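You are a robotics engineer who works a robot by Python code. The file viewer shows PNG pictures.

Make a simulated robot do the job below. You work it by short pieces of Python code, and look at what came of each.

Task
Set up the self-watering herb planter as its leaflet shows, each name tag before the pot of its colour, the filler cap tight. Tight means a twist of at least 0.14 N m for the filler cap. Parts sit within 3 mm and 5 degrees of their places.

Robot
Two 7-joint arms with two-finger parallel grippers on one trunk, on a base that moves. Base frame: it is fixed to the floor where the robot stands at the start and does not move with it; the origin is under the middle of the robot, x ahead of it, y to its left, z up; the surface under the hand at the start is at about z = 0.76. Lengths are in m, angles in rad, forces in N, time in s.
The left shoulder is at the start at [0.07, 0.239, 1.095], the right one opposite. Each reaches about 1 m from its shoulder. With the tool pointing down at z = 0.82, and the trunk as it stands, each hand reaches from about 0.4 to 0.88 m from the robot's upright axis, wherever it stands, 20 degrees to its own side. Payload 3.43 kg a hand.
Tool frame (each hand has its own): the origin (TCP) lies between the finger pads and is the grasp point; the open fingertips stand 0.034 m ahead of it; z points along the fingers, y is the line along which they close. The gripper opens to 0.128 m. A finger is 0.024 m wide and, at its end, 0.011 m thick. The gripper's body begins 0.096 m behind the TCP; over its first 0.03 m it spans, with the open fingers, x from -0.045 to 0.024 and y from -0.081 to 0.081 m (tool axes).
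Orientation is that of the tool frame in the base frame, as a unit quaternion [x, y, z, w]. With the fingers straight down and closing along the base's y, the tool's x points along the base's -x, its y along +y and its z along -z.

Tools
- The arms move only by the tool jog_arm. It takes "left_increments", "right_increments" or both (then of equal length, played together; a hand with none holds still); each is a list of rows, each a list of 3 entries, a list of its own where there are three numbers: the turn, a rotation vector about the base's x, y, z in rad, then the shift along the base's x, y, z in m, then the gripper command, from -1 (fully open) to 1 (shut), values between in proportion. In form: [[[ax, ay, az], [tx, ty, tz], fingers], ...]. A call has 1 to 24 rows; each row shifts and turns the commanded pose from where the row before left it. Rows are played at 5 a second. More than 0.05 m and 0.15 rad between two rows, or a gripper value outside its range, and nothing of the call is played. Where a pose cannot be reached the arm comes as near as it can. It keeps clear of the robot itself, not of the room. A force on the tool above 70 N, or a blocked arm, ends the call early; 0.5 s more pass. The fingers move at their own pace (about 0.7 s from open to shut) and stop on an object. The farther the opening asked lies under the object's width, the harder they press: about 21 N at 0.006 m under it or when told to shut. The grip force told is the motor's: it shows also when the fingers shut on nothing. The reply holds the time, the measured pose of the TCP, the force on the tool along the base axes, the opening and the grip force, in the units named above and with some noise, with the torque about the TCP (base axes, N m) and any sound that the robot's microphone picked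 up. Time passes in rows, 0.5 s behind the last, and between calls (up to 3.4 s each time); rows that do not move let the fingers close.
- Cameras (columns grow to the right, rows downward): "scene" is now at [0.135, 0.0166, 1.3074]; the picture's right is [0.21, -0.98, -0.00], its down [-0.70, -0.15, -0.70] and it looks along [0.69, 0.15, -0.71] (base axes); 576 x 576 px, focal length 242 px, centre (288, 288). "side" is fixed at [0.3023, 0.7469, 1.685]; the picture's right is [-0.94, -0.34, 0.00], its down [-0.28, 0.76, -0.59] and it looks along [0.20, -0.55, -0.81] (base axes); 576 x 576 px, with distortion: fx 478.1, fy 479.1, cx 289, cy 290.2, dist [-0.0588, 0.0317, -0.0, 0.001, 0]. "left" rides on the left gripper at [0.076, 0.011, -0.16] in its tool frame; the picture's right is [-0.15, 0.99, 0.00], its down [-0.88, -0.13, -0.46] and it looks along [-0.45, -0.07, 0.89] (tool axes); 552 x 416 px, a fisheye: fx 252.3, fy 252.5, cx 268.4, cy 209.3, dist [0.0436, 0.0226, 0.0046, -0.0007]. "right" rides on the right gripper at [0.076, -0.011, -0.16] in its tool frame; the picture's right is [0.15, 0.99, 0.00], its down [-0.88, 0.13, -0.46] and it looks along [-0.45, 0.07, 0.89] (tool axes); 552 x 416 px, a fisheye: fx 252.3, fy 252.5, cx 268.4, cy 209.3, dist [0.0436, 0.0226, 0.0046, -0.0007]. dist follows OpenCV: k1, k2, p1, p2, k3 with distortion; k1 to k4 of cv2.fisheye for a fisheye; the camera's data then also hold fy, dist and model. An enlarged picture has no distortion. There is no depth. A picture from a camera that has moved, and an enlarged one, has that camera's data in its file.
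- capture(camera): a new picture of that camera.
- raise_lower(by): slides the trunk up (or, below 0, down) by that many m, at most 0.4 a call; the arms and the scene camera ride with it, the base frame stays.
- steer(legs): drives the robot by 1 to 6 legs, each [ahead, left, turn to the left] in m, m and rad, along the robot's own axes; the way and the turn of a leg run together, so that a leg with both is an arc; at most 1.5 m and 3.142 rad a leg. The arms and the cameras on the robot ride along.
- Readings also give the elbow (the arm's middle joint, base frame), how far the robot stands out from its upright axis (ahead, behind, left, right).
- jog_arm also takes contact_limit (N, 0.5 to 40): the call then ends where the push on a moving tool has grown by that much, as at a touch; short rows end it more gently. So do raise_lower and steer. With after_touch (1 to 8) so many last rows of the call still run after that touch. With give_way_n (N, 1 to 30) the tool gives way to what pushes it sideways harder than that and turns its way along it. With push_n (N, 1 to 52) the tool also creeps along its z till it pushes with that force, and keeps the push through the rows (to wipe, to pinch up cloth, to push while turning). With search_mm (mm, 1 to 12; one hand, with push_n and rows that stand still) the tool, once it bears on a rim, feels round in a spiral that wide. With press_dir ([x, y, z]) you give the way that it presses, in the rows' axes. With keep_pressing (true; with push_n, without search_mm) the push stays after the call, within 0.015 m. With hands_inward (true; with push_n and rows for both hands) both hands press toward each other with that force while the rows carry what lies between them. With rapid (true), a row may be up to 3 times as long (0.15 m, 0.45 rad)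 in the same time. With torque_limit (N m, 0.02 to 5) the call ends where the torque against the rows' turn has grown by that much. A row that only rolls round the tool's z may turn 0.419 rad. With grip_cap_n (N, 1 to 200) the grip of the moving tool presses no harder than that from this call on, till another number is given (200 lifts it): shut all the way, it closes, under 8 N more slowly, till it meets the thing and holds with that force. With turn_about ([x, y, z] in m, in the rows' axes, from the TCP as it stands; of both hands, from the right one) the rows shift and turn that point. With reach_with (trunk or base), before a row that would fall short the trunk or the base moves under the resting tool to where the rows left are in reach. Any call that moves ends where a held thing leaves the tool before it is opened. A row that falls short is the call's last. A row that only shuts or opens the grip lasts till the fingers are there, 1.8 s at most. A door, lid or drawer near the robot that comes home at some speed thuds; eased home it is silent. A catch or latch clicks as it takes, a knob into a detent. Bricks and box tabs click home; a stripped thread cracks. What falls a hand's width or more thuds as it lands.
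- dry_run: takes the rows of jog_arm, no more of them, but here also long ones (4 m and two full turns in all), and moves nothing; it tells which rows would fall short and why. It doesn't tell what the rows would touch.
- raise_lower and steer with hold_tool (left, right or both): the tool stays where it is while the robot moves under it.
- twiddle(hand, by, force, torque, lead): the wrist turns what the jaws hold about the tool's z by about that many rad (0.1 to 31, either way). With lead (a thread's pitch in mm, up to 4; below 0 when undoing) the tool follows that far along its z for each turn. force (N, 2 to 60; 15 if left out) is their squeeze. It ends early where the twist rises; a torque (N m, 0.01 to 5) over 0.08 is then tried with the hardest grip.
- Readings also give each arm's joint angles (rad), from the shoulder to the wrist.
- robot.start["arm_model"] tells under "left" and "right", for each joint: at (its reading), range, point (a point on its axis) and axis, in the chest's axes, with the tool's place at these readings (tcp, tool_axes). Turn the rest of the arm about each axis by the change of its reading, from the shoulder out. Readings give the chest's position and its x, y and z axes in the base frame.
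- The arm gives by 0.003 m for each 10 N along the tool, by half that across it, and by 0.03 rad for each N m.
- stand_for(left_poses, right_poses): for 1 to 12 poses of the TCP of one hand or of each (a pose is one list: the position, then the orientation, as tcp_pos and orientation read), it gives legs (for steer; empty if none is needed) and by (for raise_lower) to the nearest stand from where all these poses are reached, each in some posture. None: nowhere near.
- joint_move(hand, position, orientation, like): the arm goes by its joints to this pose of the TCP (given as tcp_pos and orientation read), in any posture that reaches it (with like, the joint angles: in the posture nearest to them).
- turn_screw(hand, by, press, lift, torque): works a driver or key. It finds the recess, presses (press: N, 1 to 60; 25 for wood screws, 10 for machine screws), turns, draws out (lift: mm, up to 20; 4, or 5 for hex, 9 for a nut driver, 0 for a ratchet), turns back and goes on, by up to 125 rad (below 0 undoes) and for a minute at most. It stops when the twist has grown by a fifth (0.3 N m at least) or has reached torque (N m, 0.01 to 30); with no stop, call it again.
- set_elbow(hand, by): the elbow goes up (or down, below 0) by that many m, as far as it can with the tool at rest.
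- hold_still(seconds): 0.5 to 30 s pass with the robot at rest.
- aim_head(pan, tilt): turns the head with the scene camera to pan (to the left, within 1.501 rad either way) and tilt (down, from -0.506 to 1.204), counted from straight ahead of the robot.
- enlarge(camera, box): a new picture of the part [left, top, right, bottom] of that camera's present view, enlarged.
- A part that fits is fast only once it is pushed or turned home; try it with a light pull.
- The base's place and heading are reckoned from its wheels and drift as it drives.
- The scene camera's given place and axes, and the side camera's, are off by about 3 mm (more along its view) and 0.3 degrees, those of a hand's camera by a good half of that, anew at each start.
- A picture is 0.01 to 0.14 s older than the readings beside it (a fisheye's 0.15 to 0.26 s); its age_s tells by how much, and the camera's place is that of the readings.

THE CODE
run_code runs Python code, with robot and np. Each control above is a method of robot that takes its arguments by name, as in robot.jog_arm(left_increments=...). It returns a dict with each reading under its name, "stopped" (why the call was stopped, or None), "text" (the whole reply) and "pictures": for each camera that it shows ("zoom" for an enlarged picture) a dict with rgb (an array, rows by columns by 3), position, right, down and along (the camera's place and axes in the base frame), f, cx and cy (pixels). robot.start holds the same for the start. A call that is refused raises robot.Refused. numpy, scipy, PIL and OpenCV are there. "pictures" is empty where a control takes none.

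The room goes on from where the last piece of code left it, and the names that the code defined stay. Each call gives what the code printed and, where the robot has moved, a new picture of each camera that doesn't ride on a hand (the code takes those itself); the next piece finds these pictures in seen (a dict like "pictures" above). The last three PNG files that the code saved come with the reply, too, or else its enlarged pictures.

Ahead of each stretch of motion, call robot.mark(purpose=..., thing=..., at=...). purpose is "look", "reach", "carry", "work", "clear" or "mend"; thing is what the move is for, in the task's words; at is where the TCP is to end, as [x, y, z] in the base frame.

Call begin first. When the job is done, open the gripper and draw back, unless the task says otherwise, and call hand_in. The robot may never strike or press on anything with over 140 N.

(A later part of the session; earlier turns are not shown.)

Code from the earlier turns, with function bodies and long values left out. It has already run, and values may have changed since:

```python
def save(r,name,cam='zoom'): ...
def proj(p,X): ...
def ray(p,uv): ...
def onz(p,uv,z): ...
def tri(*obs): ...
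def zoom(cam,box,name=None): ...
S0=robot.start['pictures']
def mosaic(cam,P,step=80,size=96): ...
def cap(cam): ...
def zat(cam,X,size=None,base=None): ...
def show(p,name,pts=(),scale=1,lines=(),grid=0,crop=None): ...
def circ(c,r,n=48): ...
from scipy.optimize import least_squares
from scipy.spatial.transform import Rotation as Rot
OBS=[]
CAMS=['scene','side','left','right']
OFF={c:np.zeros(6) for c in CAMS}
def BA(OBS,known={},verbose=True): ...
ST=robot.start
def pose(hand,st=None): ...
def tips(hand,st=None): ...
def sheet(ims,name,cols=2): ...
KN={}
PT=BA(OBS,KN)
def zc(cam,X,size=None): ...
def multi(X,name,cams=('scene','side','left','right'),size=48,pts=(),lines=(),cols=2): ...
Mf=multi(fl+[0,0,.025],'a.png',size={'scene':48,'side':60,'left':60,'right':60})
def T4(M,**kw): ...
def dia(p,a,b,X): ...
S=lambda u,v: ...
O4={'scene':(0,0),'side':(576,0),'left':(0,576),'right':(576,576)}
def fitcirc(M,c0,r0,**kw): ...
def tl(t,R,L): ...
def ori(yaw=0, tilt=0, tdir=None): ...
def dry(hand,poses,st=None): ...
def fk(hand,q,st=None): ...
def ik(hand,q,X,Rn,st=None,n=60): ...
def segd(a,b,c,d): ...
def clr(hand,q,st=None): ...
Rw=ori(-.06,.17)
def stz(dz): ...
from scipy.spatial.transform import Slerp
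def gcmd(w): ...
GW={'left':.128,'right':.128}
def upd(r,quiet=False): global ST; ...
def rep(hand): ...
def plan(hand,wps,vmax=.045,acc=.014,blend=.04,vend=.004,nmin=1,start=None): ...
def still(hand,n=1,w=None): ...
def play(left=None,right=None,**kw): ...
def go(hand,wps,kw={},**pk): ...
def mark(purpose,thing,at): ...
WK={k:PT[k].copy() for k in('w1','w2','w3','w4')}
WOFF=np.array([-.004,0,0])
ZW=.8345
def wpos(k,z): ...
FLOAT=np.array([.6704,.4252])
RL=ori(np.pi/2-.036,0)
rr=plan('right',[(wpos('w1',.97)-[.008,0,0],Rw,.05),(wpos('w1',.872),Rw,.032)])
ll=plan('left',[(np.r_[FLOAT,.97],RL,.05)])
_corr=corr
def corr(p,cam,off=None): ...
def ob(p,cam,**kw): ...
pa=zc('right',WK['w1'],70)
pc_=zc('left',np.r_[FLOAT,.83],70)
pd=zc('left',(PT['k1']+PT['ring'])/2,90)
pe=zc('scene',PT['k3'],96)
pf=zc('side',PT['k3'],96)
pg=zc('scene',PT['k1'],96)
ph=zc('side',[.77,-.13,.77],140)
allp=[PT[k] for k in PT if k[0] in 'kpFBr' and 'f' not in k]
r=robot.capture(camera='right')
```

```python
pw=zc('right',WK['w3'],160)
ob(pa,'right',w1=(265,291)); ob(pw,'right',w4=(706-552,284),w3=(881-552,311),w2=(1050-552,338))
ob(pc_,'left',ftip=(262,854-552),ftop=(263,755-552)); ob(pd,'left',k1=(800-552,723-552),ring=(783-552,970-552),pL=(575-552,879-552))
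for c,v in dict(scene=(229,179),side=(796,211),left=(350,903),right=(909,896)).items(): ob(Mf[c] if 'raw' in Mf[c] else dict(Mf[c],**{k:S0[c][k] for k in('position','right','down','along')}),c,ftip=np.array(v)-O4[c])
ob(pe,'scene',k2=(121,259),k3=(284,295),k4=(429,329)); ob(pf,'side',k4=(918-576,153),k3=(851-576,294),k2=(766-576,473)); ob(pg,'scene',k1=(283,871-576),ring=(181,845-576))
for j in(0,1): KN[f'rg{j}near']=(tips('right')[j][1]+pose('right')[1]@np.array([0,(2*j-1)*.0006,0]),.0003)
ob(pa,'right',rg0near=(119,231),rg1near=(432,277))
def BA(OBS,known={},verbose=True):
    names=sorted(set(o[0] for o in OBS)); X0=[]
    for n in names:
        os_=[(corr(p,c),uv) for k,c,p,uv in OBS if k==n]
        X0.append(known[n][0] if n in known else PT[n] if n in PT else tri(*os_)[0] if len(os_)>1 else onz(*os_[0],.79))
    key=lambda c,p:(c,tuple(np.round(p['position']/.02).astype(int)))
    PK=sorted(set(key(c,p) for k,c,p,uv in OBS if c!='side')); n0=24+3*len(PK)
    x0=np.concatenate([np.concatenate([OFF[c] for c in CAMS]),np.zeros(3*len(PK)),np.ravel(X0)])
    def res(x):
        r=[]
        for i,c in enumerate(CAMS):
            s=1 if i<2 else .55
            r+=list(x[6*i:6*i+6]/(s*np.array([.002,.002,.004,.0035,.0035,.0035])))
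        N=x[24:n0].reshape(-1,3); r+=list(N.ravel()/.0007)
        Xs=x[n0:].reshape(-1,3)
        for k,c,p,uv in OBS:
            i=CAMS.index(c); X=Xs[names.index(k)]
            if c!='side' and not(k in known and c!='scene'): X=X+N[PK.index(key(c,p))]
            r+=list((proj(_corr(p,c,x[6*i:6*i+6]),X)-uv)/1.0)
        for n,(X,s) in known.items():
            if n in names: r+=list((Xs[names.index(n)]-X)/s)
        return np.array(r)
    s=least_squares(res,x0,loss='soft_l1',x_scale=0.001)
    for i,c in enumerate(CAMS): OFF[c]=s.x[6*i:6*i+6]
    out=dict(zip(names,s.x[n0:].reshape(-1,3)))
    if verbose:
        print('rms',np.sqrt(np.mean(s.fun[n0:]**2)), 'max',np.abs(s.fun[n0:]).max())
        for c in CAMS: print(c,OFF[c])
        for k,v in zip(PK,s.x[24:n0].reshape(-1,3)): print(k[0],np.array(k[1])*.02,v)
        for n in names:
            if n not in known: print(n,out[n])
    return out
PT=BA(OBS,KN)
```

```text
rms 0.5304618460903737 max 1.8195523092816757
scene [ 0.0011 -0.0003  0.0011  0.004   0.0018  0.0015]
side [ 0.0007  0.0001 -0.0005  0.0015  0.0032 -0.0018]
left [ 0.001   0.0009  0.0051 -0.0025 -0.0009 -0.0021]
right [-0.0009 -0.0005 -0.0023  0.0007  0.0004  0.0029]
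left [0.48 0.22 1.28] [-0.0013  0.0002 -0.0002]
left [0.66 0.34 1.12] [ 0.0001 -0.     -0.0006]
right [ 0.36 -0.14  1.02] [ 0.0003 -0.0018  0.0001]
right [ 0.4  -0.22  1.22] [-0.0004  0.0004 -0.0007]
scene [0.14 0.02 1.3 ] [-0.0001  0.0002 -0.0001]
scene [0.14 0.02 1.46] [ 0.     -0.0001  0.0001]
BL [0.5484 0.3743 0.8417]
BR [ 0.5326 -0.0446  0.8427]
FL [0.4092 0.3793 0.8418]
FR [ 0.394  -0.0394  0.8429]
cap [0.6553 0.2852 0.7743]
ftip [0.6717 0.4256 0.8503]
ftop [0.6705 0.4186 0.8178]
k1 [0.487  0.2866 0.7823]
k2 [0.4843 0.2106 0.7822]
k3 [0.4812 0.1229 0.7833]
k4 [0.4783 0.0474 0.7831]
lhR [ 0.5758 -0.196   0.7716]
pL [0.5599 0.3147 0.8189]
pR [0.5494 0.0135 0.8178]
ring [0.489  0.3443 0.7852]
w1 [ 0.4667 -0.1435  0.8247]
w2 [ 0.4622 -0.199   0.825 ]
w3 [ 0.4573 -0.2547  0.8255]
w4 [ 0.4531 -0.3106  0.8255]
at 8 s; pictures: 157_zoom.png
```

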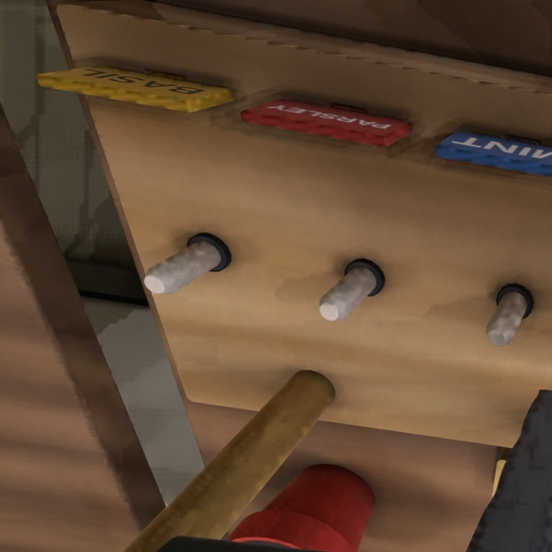

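```python
for i in range(3):
    p=cap('right'); print(p['position'],p['right'],p['along'])
def cam_in_tool(p,hand,st=None):
    t,R=pose(hand,st); return R.T@(p['position']-t), R.T@p['right'],R.T@p['along']
print(cam_in_tool(p,'right')); print(cam_in_tool(S0['right'],'right',robot.start))
print(cam_in_tool(cap('left'),'left')); print(cam_in_tool(S0['left'],'left',robot.start))
print(cap('scene')['position'],ST['chest position'],S0['scene']['position'],robot.start['chest position'])
```

```text
[ 0.3608 -0.1478  1.0172] [-0.0849  0.996  -0.0308] [ 0.5946  0.0258 -0.8036]
[ 0.3608 -0.1478  1.0172] [-0.0849  0.996  -0.0308] [ 0.5946  0.0258 -0.8036]
[ 0.3608 -0.1478  1.0172] [-0.0849  0.996  -0.0308] [ 0.5946  0.0258 -0.8036]
(array([ 0.0752, -0.0098, -0.1594]), array([0.1454, 0.9895, 0.0016]), array([-0.4508,  0.0647,  0.8903]))
(array([ 0.0752, -0.0091, -0.1583]), array([0.1453, 0.9894, 0.0001]), array([-0.4503,  0.066 ,  0.8904]))
(array([ 0.0758,  0.0107, -0.1583]), array([-0.1478,  0.989 , -0.0008]), array([-0.4488, -0.0663,  0.8911]))
(array([ 0.0758,  0.0111, -0.159 ]), array([-0.1488,  0.9889, -0.001 ]), array([-0.4492, -0.0667,  0.8909]))
[0.1355 0.0179 1.4695] [0.005, 0.0019, 1.2568] [0.135  0.0166 1.3074] [0.004, 0.0008, 1.0949]
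at 8 s; pictures: none, as the robot has not moved
```

```python
WK={k:PT[k]+np.array([.0003,-.0016,0]) for k in('w1','w2','w3','w4')}; ZW=.834
q=ST['right_joint angles']
for X in [[.466,-.143,.92],[.478,.047,.92],[.478,.047,.823]]:
    q,e=ik('right',q,np.array(X),Rw); P=fk('right',q)[0]; print(X,q.round(2),P[3],clr('right',q).round(3))
mark('reach','wick',wpos('w1',ZW))
rows=plan('right',[(wpos('w1',ZW),Rw,.024)])+still('right',1,0)
r=play(right=rows); rep('right'); print(r['text'])
M=multi(WK['w1']-[0,0,.015],'a.png',cams=('scene','right'),size={'scene':48,'right':90},lines=tips('right'))
```

```text
[0.466, -0.143, 0.92] [ 1.22  0.67 -1.49  2.29 -2.04  1.66 -1.49] [ 0.4058 -0.4779  1.1378] 0.169
[0.478, 0.047, 0.92] [ 1.24  0.19 -1.51  1.99 -2.04  1.74 -1.33] [ 0.4744 -0.2852  1.1192] 0.119
[0.478, 0.047, 0.823] [ 1.11  0.19 -1.62  1.88 -2.21  1.61 -1.39] [ 0.4524 -0.2883  1.0675] 0.085
right tcp [ 0.4609 -0.1445  0.8342] yaw -0.058 z [ 0.1752 -0.0051 -0.9845] F [0.4, 0.6, 0.8] T [0.05, 0.03, 0.05] w 0.0084 ff 21.0 elb [0.3841, -0.4814, 1.0891]
clock: 9.3
left_tcp_pos: [0.6694, 0.425, 0.9717]
left_orientation: [-0.693, 0.721, 0.002, -0.001]
left_force: [-0.6, 0.6, 0.7]
left_wrist_torque: [-0.01, -0.03, -0.06]
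left_gripper_width: 0.0502
left_finger_force: 0.0
left_joint angles: [1.41, 0.911, -1.431, 1.422, -1.672, 1.569, -1.108]
left_elbow: [0.3578, 0.5568, 1.2167]
right_tcp_pos: [0.4609, -0.1445, 0.8342]
right_orientation: [0.029, 0.996, 0.0, 0.088]
right_force: [0.4, 0.6, 0.8]
right_wrist_torque: [0.05, 0.03, 0.05]
right_gripper_width: 0.0084
right_finger_force: 21.0
right_joint angles: [1.086, 0.668, -1.588, 2.227, -2.246, 1.559, -1.513]
right_elbow: [0.3841, -0.4814, 1.0891]
right joints allow a turn about the tool's z of: [4.887, -2.094]
trunk travel left (down, up): [-0.735, 0.205]
robot x, y, heading: [0.0003, -0.0021, -0.0]
stands out: [0.736, 0.299, 0.634, 0.547]
chest position: [0.0049, 0.0022, 1.2568]
chest axes: [[1.0, 0.0001, -0.004], [-0.0001, 1.0, -0.001], [0.004, 0.001, 1.0]]
head pan, tilt: [0.208, 0.785]
at 9 s; pictures: scene, side, a.png
```

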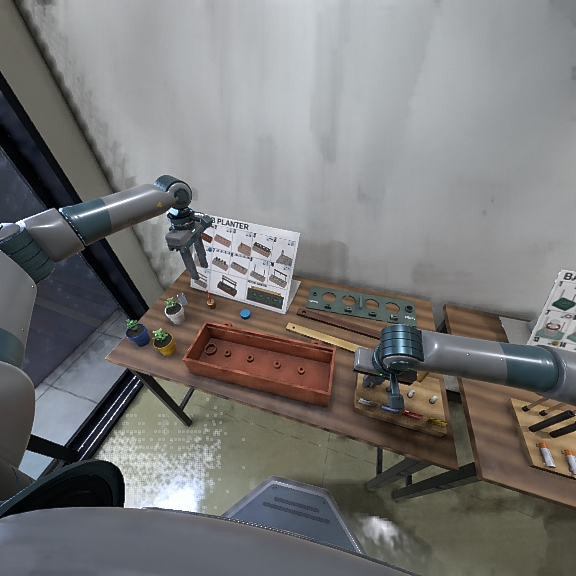

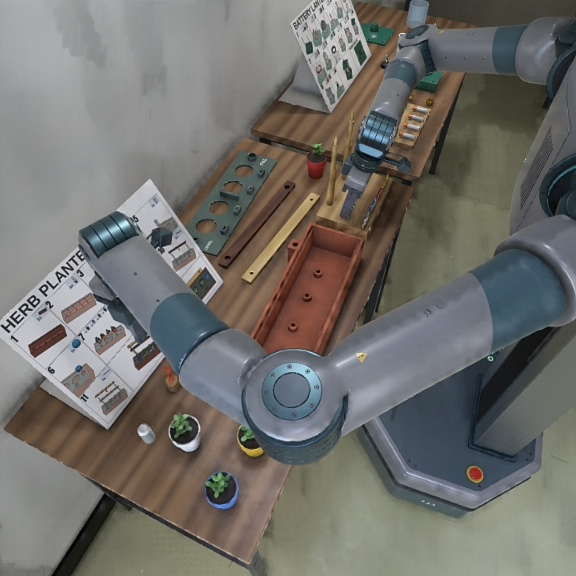

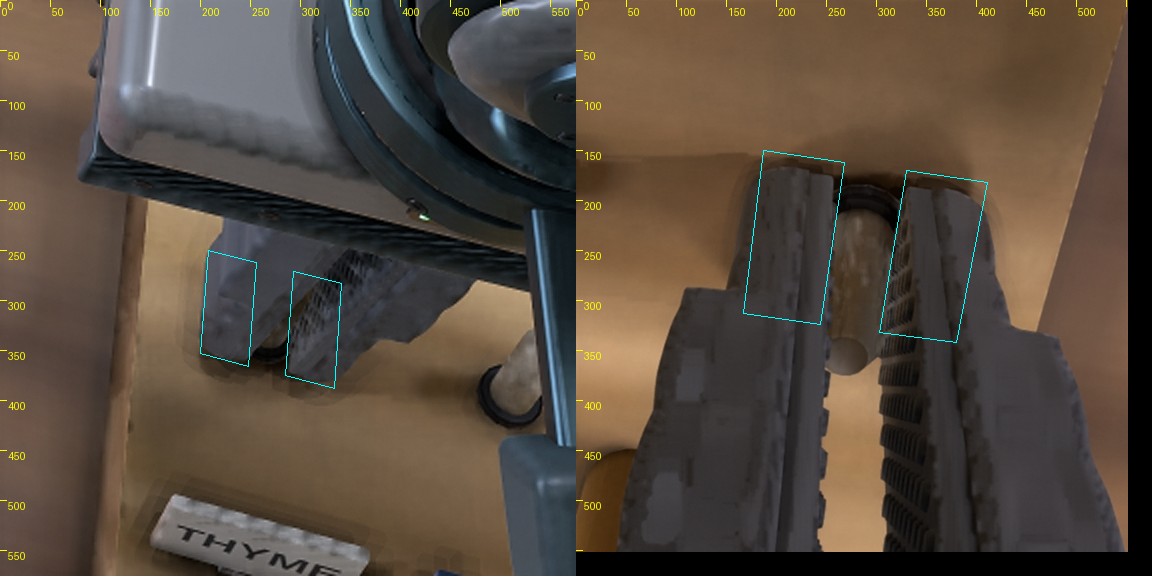

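```python
p=cap('right'); print(p['position'],cam_in_tool(p,'right')); print(cam_in_tool(cap('left'),'left'))
for h in('left','right'):
    P,A,T,RT=fk(h,ST[h+'_joint angles']); print(h,T,pose(h)[0],Rot.from_matrix(RT@pose(h)[1].T).as_rotvec())
```

```text
[ 0.36   -0.1495  0.9783] (array([ 0.0736, -0.0101, -0.1595]), array([0.1466, 0.9892, 0.0019]), array([-0.4518,  0.0651,  0.8897]))
(array([ 0.076 ,  0.011 , -0.1582]), array([-0.1479,  0.9889,  0.0003]), array([-0.4498, -0.0674,  0.8905]))
left [0.6661 0.4266 0.975 ] [0.6694 0.425  0.9717] [-0.0002 -0.0047 -0.0016]
right [ 0.4579 -0.1426  0.8371] [ 0.4609 -0.1445  0.8342] [-0.002  -0.0038 -0.0011]
at 9 s; pictures: none, as the robot has not moved
```

```python
def Rc(p): return np.stack([p['right'],p['down'],p['along']],1)
def attach(p,X): return Rc(p).T@(np.asarray(X)-p['position'])
def held(p,Xc): return p['position']+Rc(p)@Xc
Xw=onz(M['right'],(848-576,355),.8255); print(Xw,WK['w1'])
HW=attach(M['right'],Xw-[0,0,.032])   # underside of collar
def kpos(k,z): return np.r_[PT[k][:2]+WOFF[:2],z]
mark('carry','wick',kpos('k4',.8235))
t,R=pose('right')
r=go('right',[(t+[0,0,.092],None,None),(kpos('k4',.925),None,None),(kpos('k4',.857),None,None)],blend=[.045,.04])
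def lookw(k,name='a.png',hand='right',H=None):
    p=zc(hand,PT[k],80); Xh=held(p,HW if H is None else H)
    out={hand:p}; ims=[show(p,None,grid=50,pts=[PT[k],Xh],lines=[circ(PT[k],.01)])]
    for c in('scene','side'):
        out[c]=zc(c,PT[k]+[0,0,.015],48); ims.append(show(out[c],None,grid=50,pts=[PT[k],Xh]))
    sheet(ims,name,3); print('held',Xh,'target',PT[k]); return out
M=lookw('k4')
```

```text
[ 0.4673 -0.146   0.8255] [ 0.467  -0.1451  0.8247]
right tcp [0.4766 0.0485 0.8569] yaw -0.060 z [ 0.1692 -0.0071 -0.9856] F [0.4, -0.3, 0.4] T [0.01, 0.01, 0.02] w 0.0084 ff 20.5 elb [0.4611, -0.2888, 1.0836]
held [0.4782 0.0471 0.8154] target [0.4783 0.0474 0.7831]
at 12 s; pictures: scene, side, a.png
```

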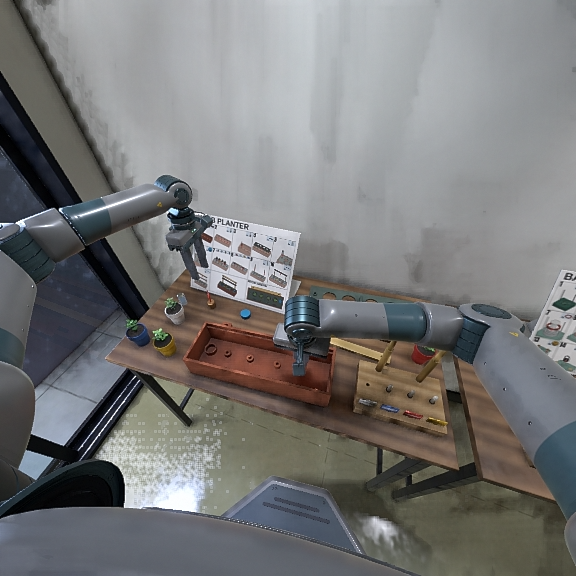

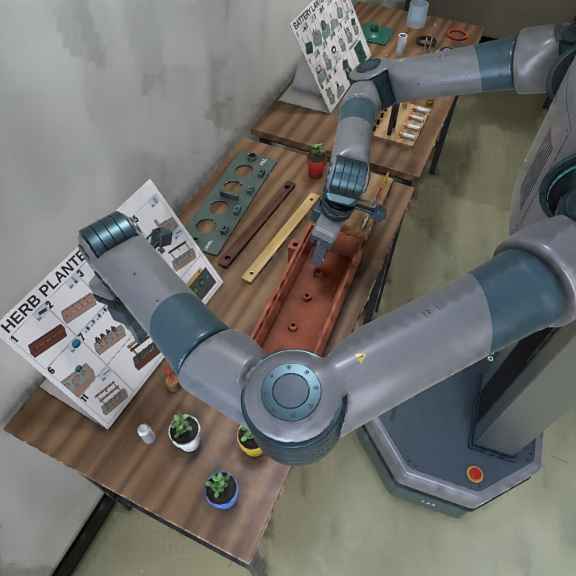

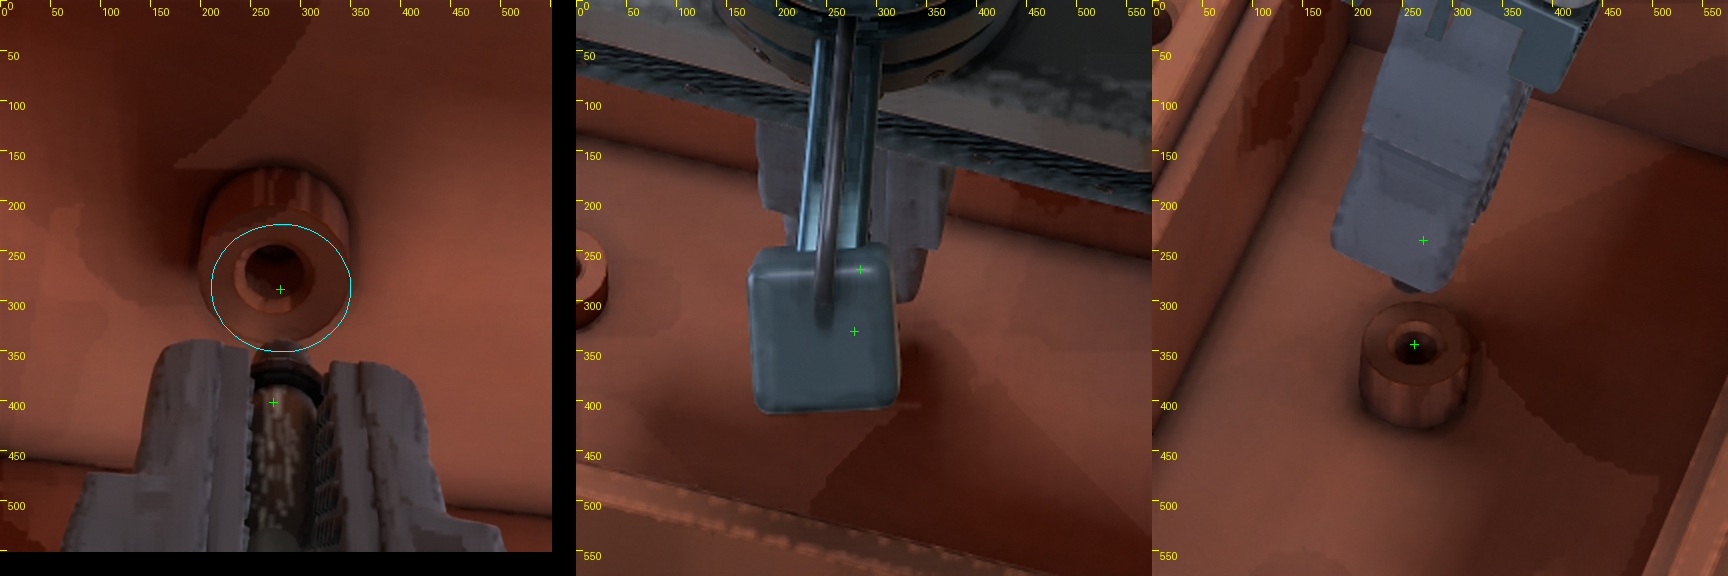

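```python
def down(hand,dxy,steps,ncor=2,dR=None,**kw):
    rows=[]
    for i,s in enumerate(steps):
        f=1/ncor if i<ncor else 0
        rows.append([list(np.array(dR if dR is not None else [0,0,0.])*f),[dxy[0]*f,dxy[1]*f,-s],gcmd(GW[hand])])
    r=play(**{hand:rows},**kw); rep(hand); return r
Xs=onz(M['right'],(274,276),.783); print(Xs)
r=down('right',(-.0019,-.0016),[.006]*3+[.003]*3+[.002]*5,contact_limit=10); print(r['text'][:400])
```

```text
[0.4763 0.0462 0.783 ]
STOPPED: stopped in row 11 (right hand): the force on the tool changed by as much as was asked; the commanded pose now lies on the row's line, as far along as the tool got
right tcp [0.4729 0.0463 0.825 ] yaw -0.060 z [ 0.1693 -0.0051 -0.9856] F [-1.9, 1.7, -0.3] T [0.02, 0.0, 0.0] w 0.0084 ff 21.4 elb [0.4549, -0.292, 1.0676]
clock: 15.1
left_tcp_pos: [0.669, 0.425, 0.9725]
left_orientation: [-0.693, 0.721, 0.002, -0.001]
left_force: [0.3, 0.7, 0.2]
left_wrist_torque: [0.0, 0.03, -0.02]
left_gripper_width: 0.0502
left_finger_force: 0.1
left_joint angles: [1.41, 0.911, -1.431, 1.424, -1.672, 1.571, -1.107]
left_elbow: [0.3578, 0.5568, 1.2167]
right_tcp_pos: [0.4729, 0.0463, 0.825]
right_orientation: [0.03, 0.996, 0.0, 0
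at 15 s; pictures: scene, side
```

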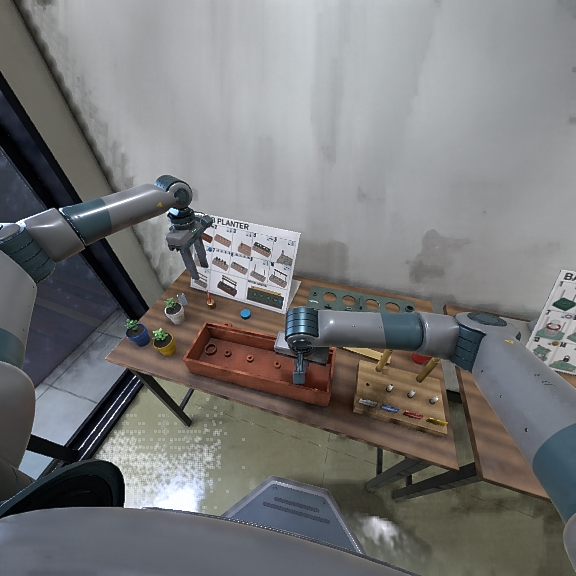

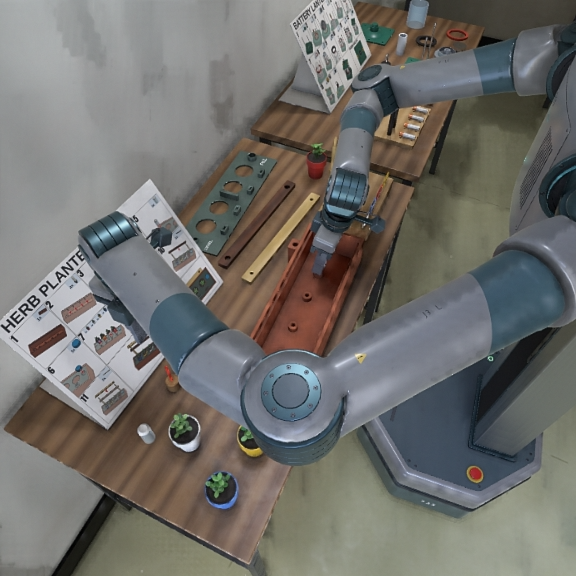

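```python
def txt(r):
    skip=('left_','right_','trunk','robot x','stands','chest','head','clock','right joints','left joints')
    print(' | '.join(l for l in r['text'].split('\n') if not l.startswith(skip) or 'mean' in l))
print([l for l in r['text'].split('\n') if 'sound' in l or 'hear' in l], r.keys())
mark('work','wick',kpos('k4',.8235))
r=play(right=still('right',4),push_n=16,press_dir=[0,0,-1]); rep('right'); txt(r)
M=lookw('k4')
```

```text
['heard: snap'] dict_keys(['stopped', 'text', 'clock', 'left_tcp_pos', 'left_orientation', 'left_force', 'left_wrist_torque', 'left_gripper_width', 'left_finger_force', 'left_joint angles', 'left_elbow', 'right_tcp_pos', 'right_orientation', 'right_force', 'right_wrist_torque', 'right_gripper_width', 'right_finger_force', 'right_joint angles', 'right_elbow', "right joints allow a turn about the tool's z of", 'trunk travel left (down, up)', 'robot x, y, heading', 'stands out', 'chest position', 'chest axes', 'head pan, tilt', 'heard', 'stopped in row 11 (right hand)', 'pictures'])
right tcp [0.4727 0.0464 0.8249] yaw -0.062 z [ 0.1752 -0.0055 -0.9845] F [-3.0, -0.8, 17.9] T [-0.07, 0.0, 0.01] w 0.0084 ff 21.1 elb [0.4546, -0.2894, 1.0734]
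left_mean force: [0.41, 0.14, -0.3] | right_mean force: [-1.18, -0.28, 13.54]
held [0.4774 0.0447 0.7828] target [0.4783 0.0474 0.7831]
at 16 s; pictures: scene, side, a.png
```

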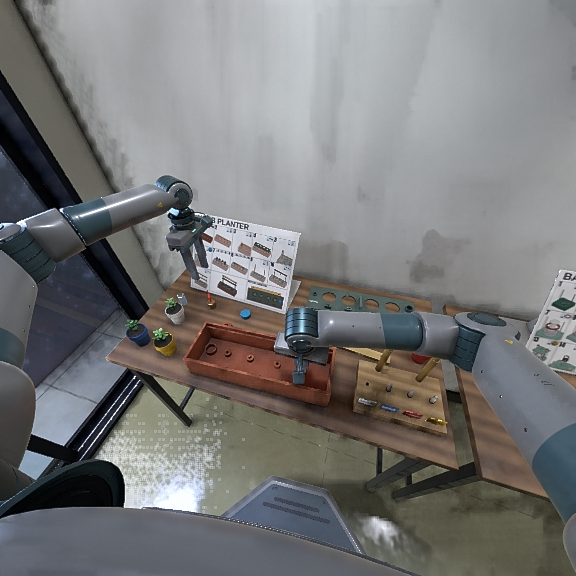

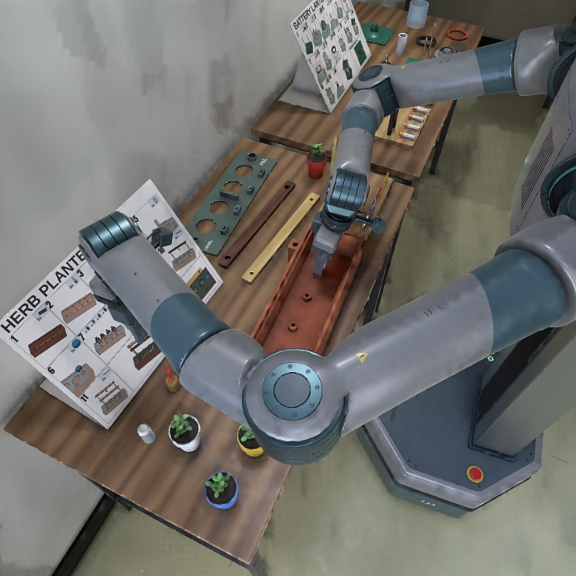

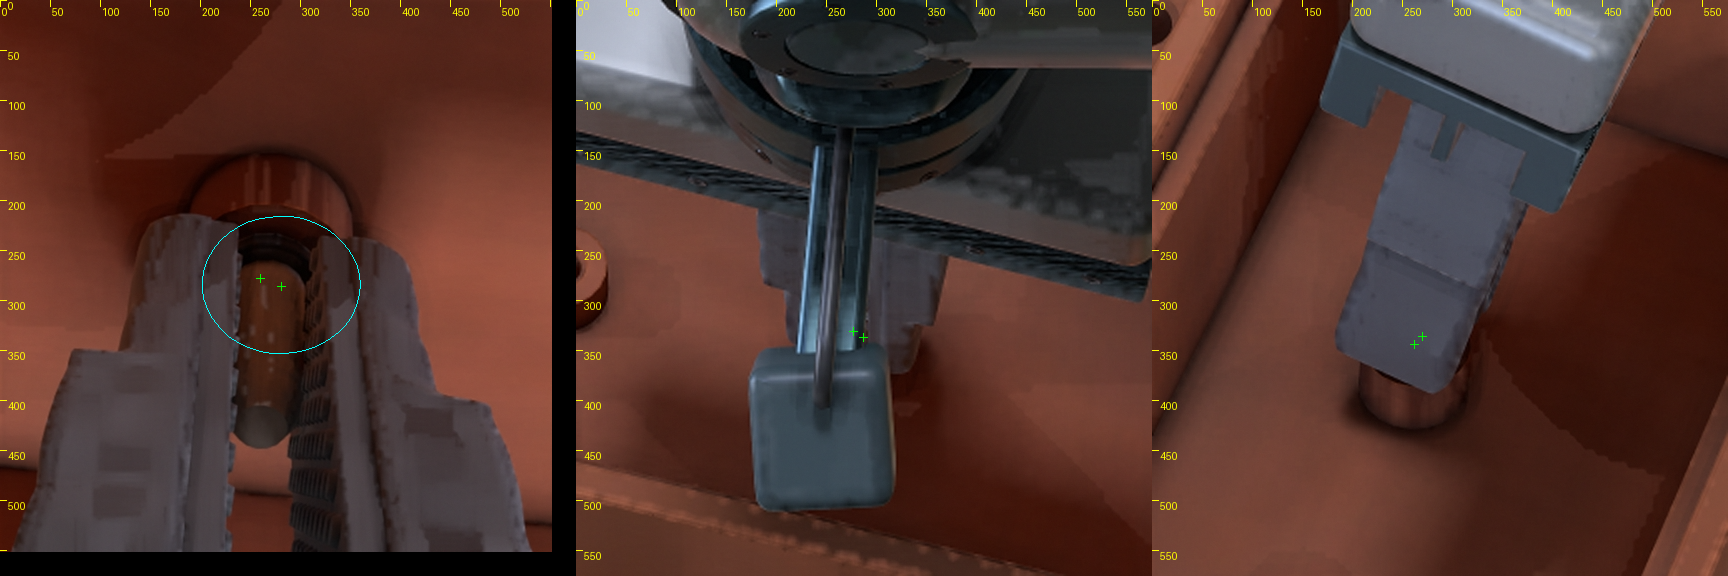

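```python
def pull(hand,d=.0012,n=2):
    g=gcmd(GW[hand]); r=play(**{hand:[[[0,0,0],[0,0,d/n],g] for _ in range(n)]+still(hand,2)}); rep(hand); txt(r); return r
r=pull('right',.001)
```

```text
right tcp [0.4728 0.0464 0.8249] yaw -0.062 z [ 0.1732 -0.0054 -0.9849] F [-2.2, -0.1, 13.7] T [-0.04, -0.01, -0.01] w 0.0084 ff 21.2 elb [0.4546, -0.2894, 1.0734]
left_mean force: [0.16, 0.23, 0.23] | right_mean force: [-1.59, -0.59, 13.94]
at 17 s; pictures: scene, side
```

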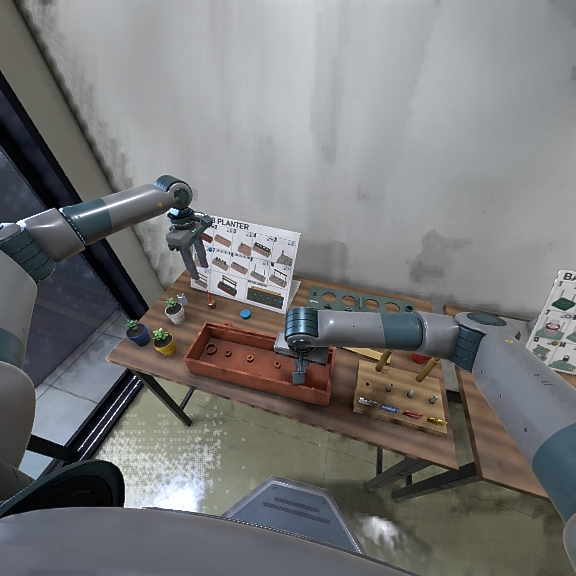

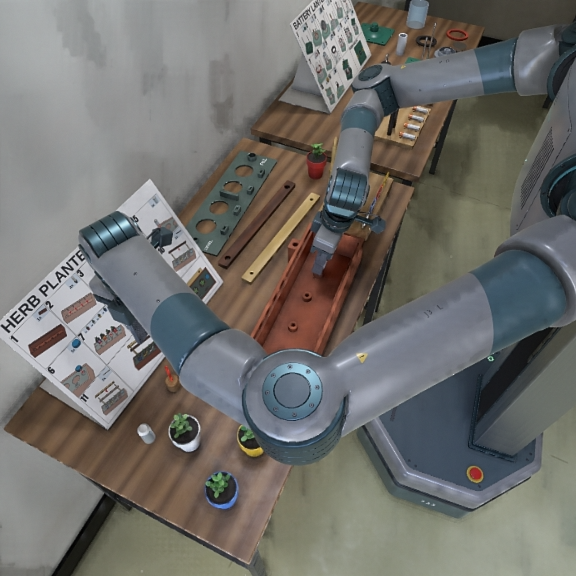

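```python
r=pull('right',.0048,3)
```

```text
right tcp [0.4729 0.0463 0.825 ] yaw -0.060 z [ 0.1712 -0.0071 -0.9852] F [-1.2, 0.9, 2.5] T [0.03, 0.02, -0.02] w 0.0084 ff 20.2 elb [0.4546, -0.2894, 1.0734]
left_mean force: [-0.2, 0.26, -0.06] | right_mean force: [-1.0, 0.91, 2.12]
at 18 s; pictures: scene, side
```

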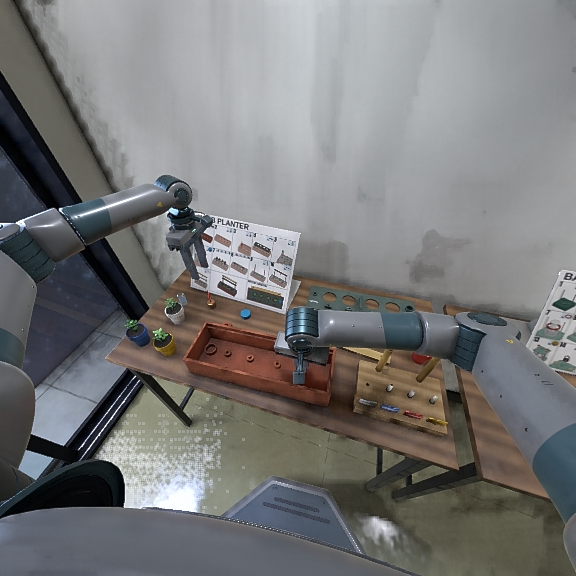

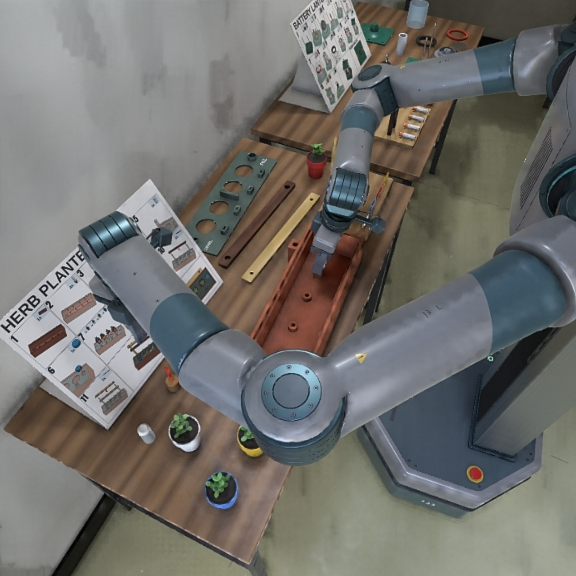

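```python
r=pull('right',.002,1)
```

```text
right tcp [0.4729 0.0463 0.825 ] yaw -0.060 z [ 0.1692 -0.0071 -0.9856] F [0.3, 1.9, -3.9] T [0.05, -0.01, 0.05] w 0.0084 ff 20.8 elb [0.4539, -0.2913, 1.0721]
left_mean force: [0.05, 0.05, -0.04] | right_mean force: [-0.17, 1.68, -1.6]
at 19 s; pictures: scene, side
```

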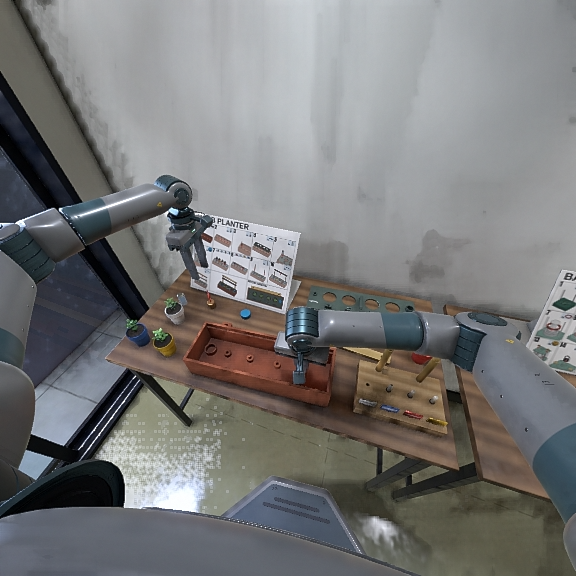

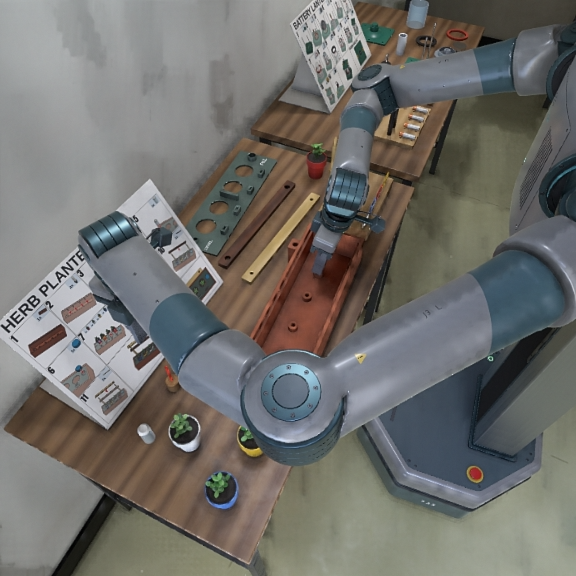

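```python
def free(hand):
    t,R=pose(hand); F=np.array(ST[hand+'_force'],float); F=np.where(np.abs(F)>1.2,F,0)
    return t-F/np.array([5500,5500,2800]),R
def release(hand,w):
    r=play(**{hand:still(hand,1,w)}); return r
WK={k:PT[k]+np.array([-.0003,-.001,0]) for k in('w1','w2','w3','w4')}
def fetch_wick(k):
    mark('clear','wick',pose('right')[0]+[0,0,.05]); release('right',.026)
    t,R=pose('right'); mark('reach','wick',wpos(k,ZW))
    rows=plan('right',[(np.r_[t[:2],.915],None,.03),(wpos(k,.915),Rw,None),(wpos(k,ZW),Rw,.026)],blend=[.035,.04])
    r=play(right=rows+still('right',1,0)); rep('right')
    p=zc('right',WK[k]-[0,0,.015],80); show(p,'a.png',grid=50,pts=[held(p,HW)],scale=1.5); return p
p=fetch_wick('w2')
```

```text
right tcp [ 0.4577 -0.1983  0.8337] yaw -0.056 z [ 0.1673 -0.0067 -0.9859] F [0.7, -0.5, 0.5] T [-0.03, 0.0, 0.04] w 0.0083 ff 20.8 elb [0.3502, -0.5297, 1.1063]
at 23 s; pictures: scene, side, a.png
```

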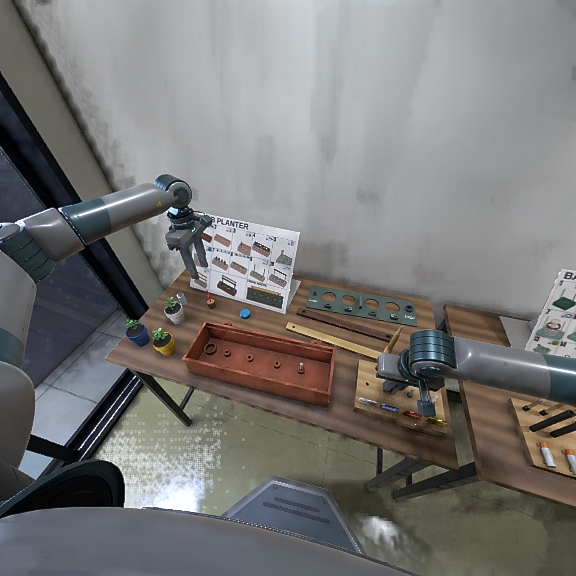

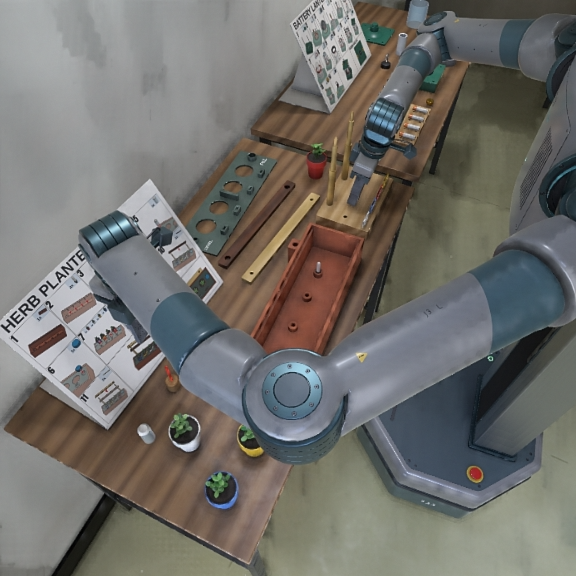

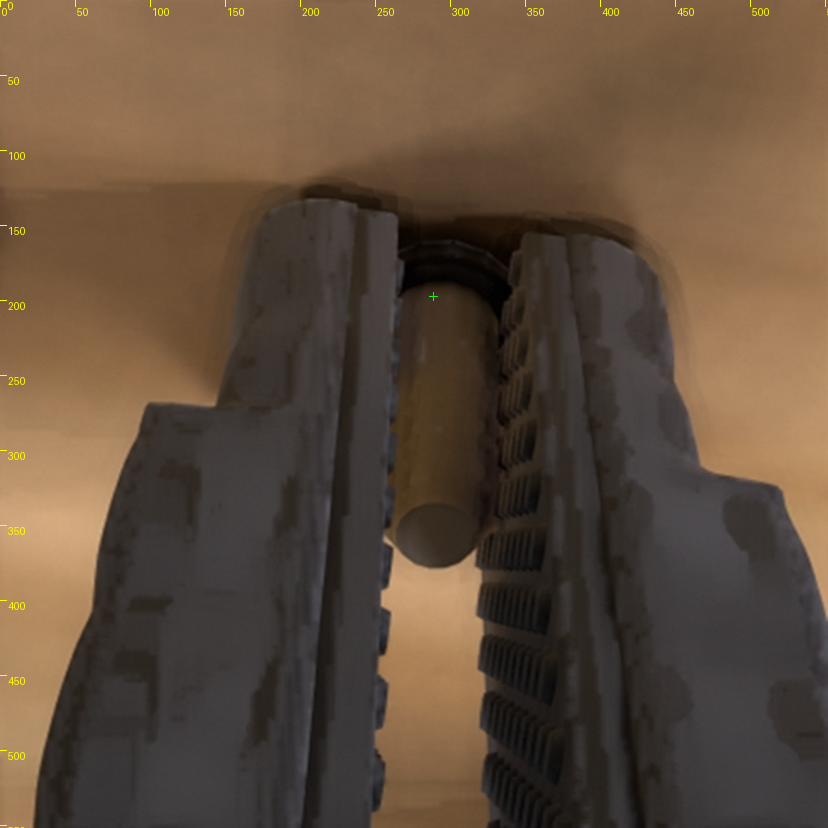

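```python
HW1=HW.copy()
def carry_wick(p,uv,k):
    global HW
    Xw=onz(p,uv,.8255); HW=attach(p,Xw+[-.0008,.0012,-.032]); t,R=pose('right'); off=Xw+[-.0008,.0012,0]-t; print('off',off,'HW',HW,HW1)
    tgt=PT[k][:2]+[-.0015,-.001]-off[:2]
    mark('carry','wick',np.r_[tgt,.824])
    go('right',[(t+[0,0,.085],None,None),(np.r_[tgt,.92],None,None),(np.r_[tgt,.857],None,None)],blend=[.04,.04])
    return lookw(k)
M=carry_wick(p,(436/1.5,535/1.5),'k3')
```

```text
off [ 0.0025  0.0006 -0.0082] HW [ 0.0013 -0.0247  0.2124] [-0.0009 -0.0257  0.2144]
right tcp [0.4785 0.1213 0.8574] yaw -0.060 z [ 0.173  -0.0112 -0.9849] F [-0.6, -0.3, -0.5] T [0.0, 0.03, 0.01] w 0.0083 ff 21.0 elb [0.4676, -0.216, 1.0943]
held [0.4806 0.1219 0.8174] target [0.4812 0.1229 0.7833]
at 26 s; pictures: scene, side, a.png
```

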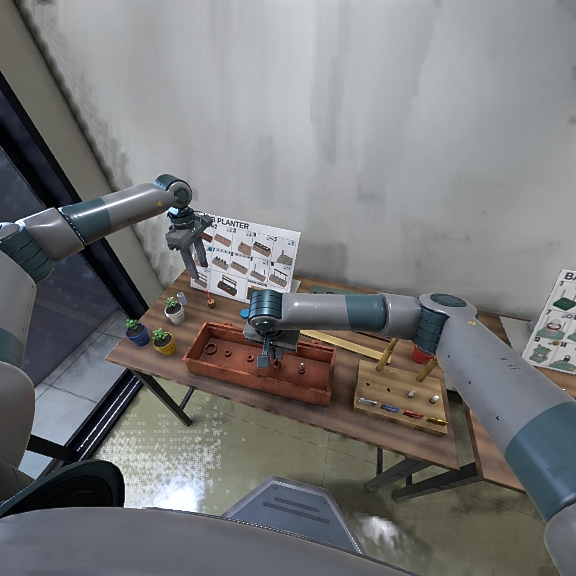

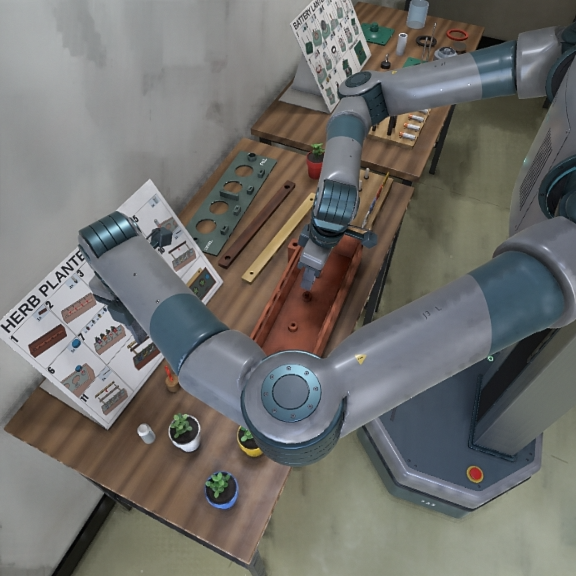

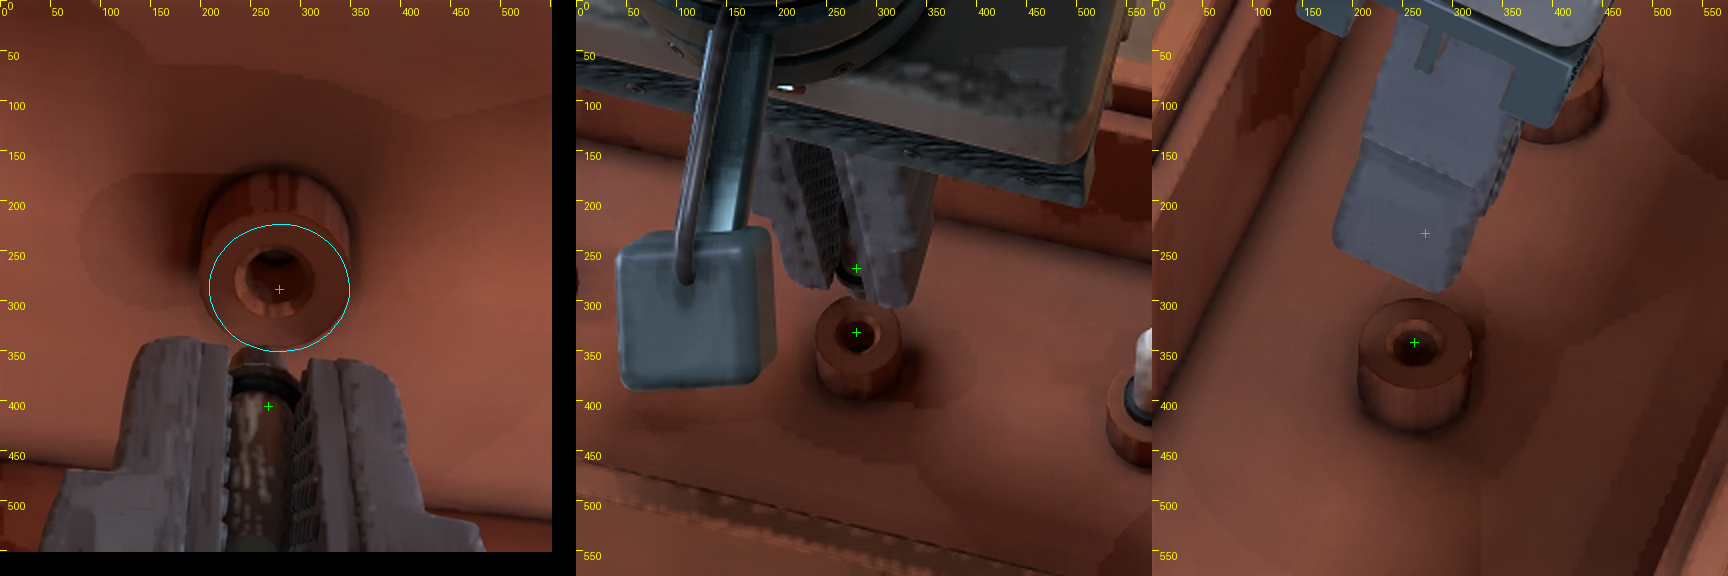

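```python
def seat(hand,dxy,steps,lim=14,pl=.0012,ncor=2,dR=None):
    g=gcmd(GW[hand]); rows=[]
    for i,s in enumerate(steps):
        f=1/ncor if i<ncor else 0
        rows.append([list(np.array(dR if dR is not None else [0,0,0.])*f),[dxy[0]*f,dxy[1]*f,-s],g])
    r=play(**{hand:rows},contact_limit=lim); rep(hand); txt(r)
    return r
def put_wick(M,uv):
    HW[0]=.0005
    Xs=onz(M['right'],uv,.783); d=Xs-held(M['right'],HW); print('d',d)
    r=seat('right',d[:2],[.006]*3+[.004]*2+[.002]*7)
    if 'heard' in r:
        mark('work','wick',pose('right')[0]); pull('right',max(0,ST['right_force'][2])/2800+.0012,1)
put_wick(M,(275,281))
```

```text
d [-0.0005  0.001  -0.0344]
STOPPED: stopped in row 12 (right hand): the force on the tool changed by as much as was asked; the commanded pose now lies on the row's line, as far along as the tool got
right tcp [0.4752 0.1227 0.8236] yaw -0.058 z [ 0.1712 -0.007  -0.9852] F [-0.7, 1.6, 0.7] T [0.07, 0.02, 0.0] w 0.0083 ff 21.7 elb [0.4595, -0.213, 1.0725]
heard: snap | stopped in row 12 (right hand): the force on the tool changed by as much as was asked; the commanded pose now lies on the row's line, as far along as the tool got
right tcp [0.4752 0.1224 0.8237] yaw -0.057 z [ 0.1733 -0.0011 -0.9849] F [-0.8, 3.4, -2.8] T [0.15, 0.04, -0.05] w 0.0083 ff 21.3 elb [0.4564, -0.2154, 1.0747]
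left_mean force: [0.18, -0.09, -0.17] | right_mean force: [-0.44, 3.09, -2.31]
at 30 s; pictures: scene, side
```

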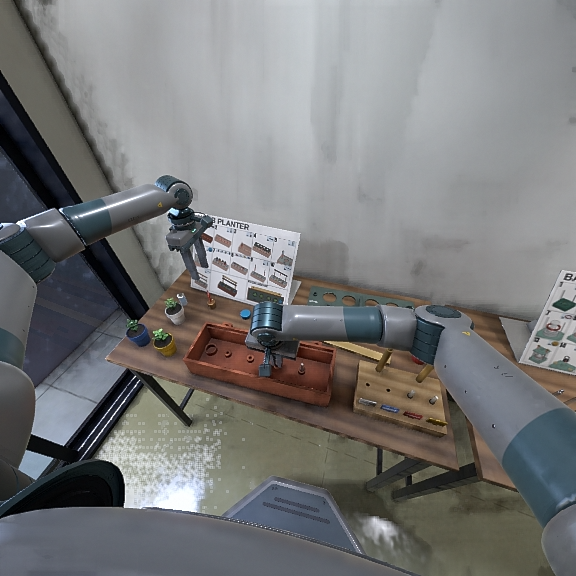

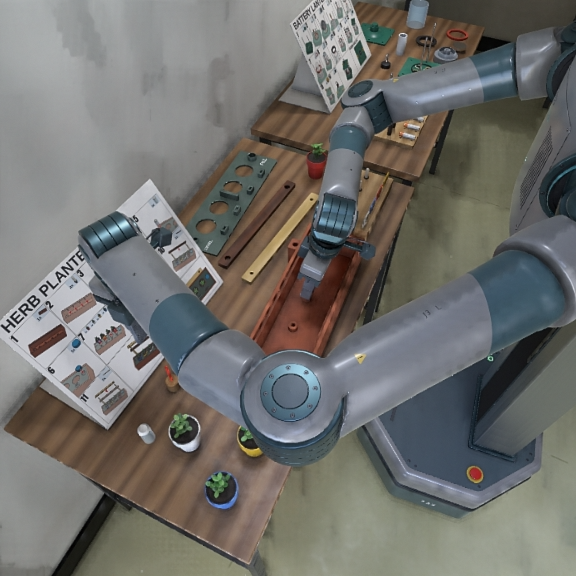

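```python
p=fetch_wick('w3')
```

```text
right tcp [ 0.4516 -0.2548  0.8331] yaw -0.061 z [ 0.1707 -0.0231 -0.9851] F [-0.5, 1.0, -0.1] T [0.03, -0.02, -0.02] w 0.0081 ff 21.2 elb [0.31, -0.57, 1.1253]
at 35 s; pictures: scene, side, a.png
```

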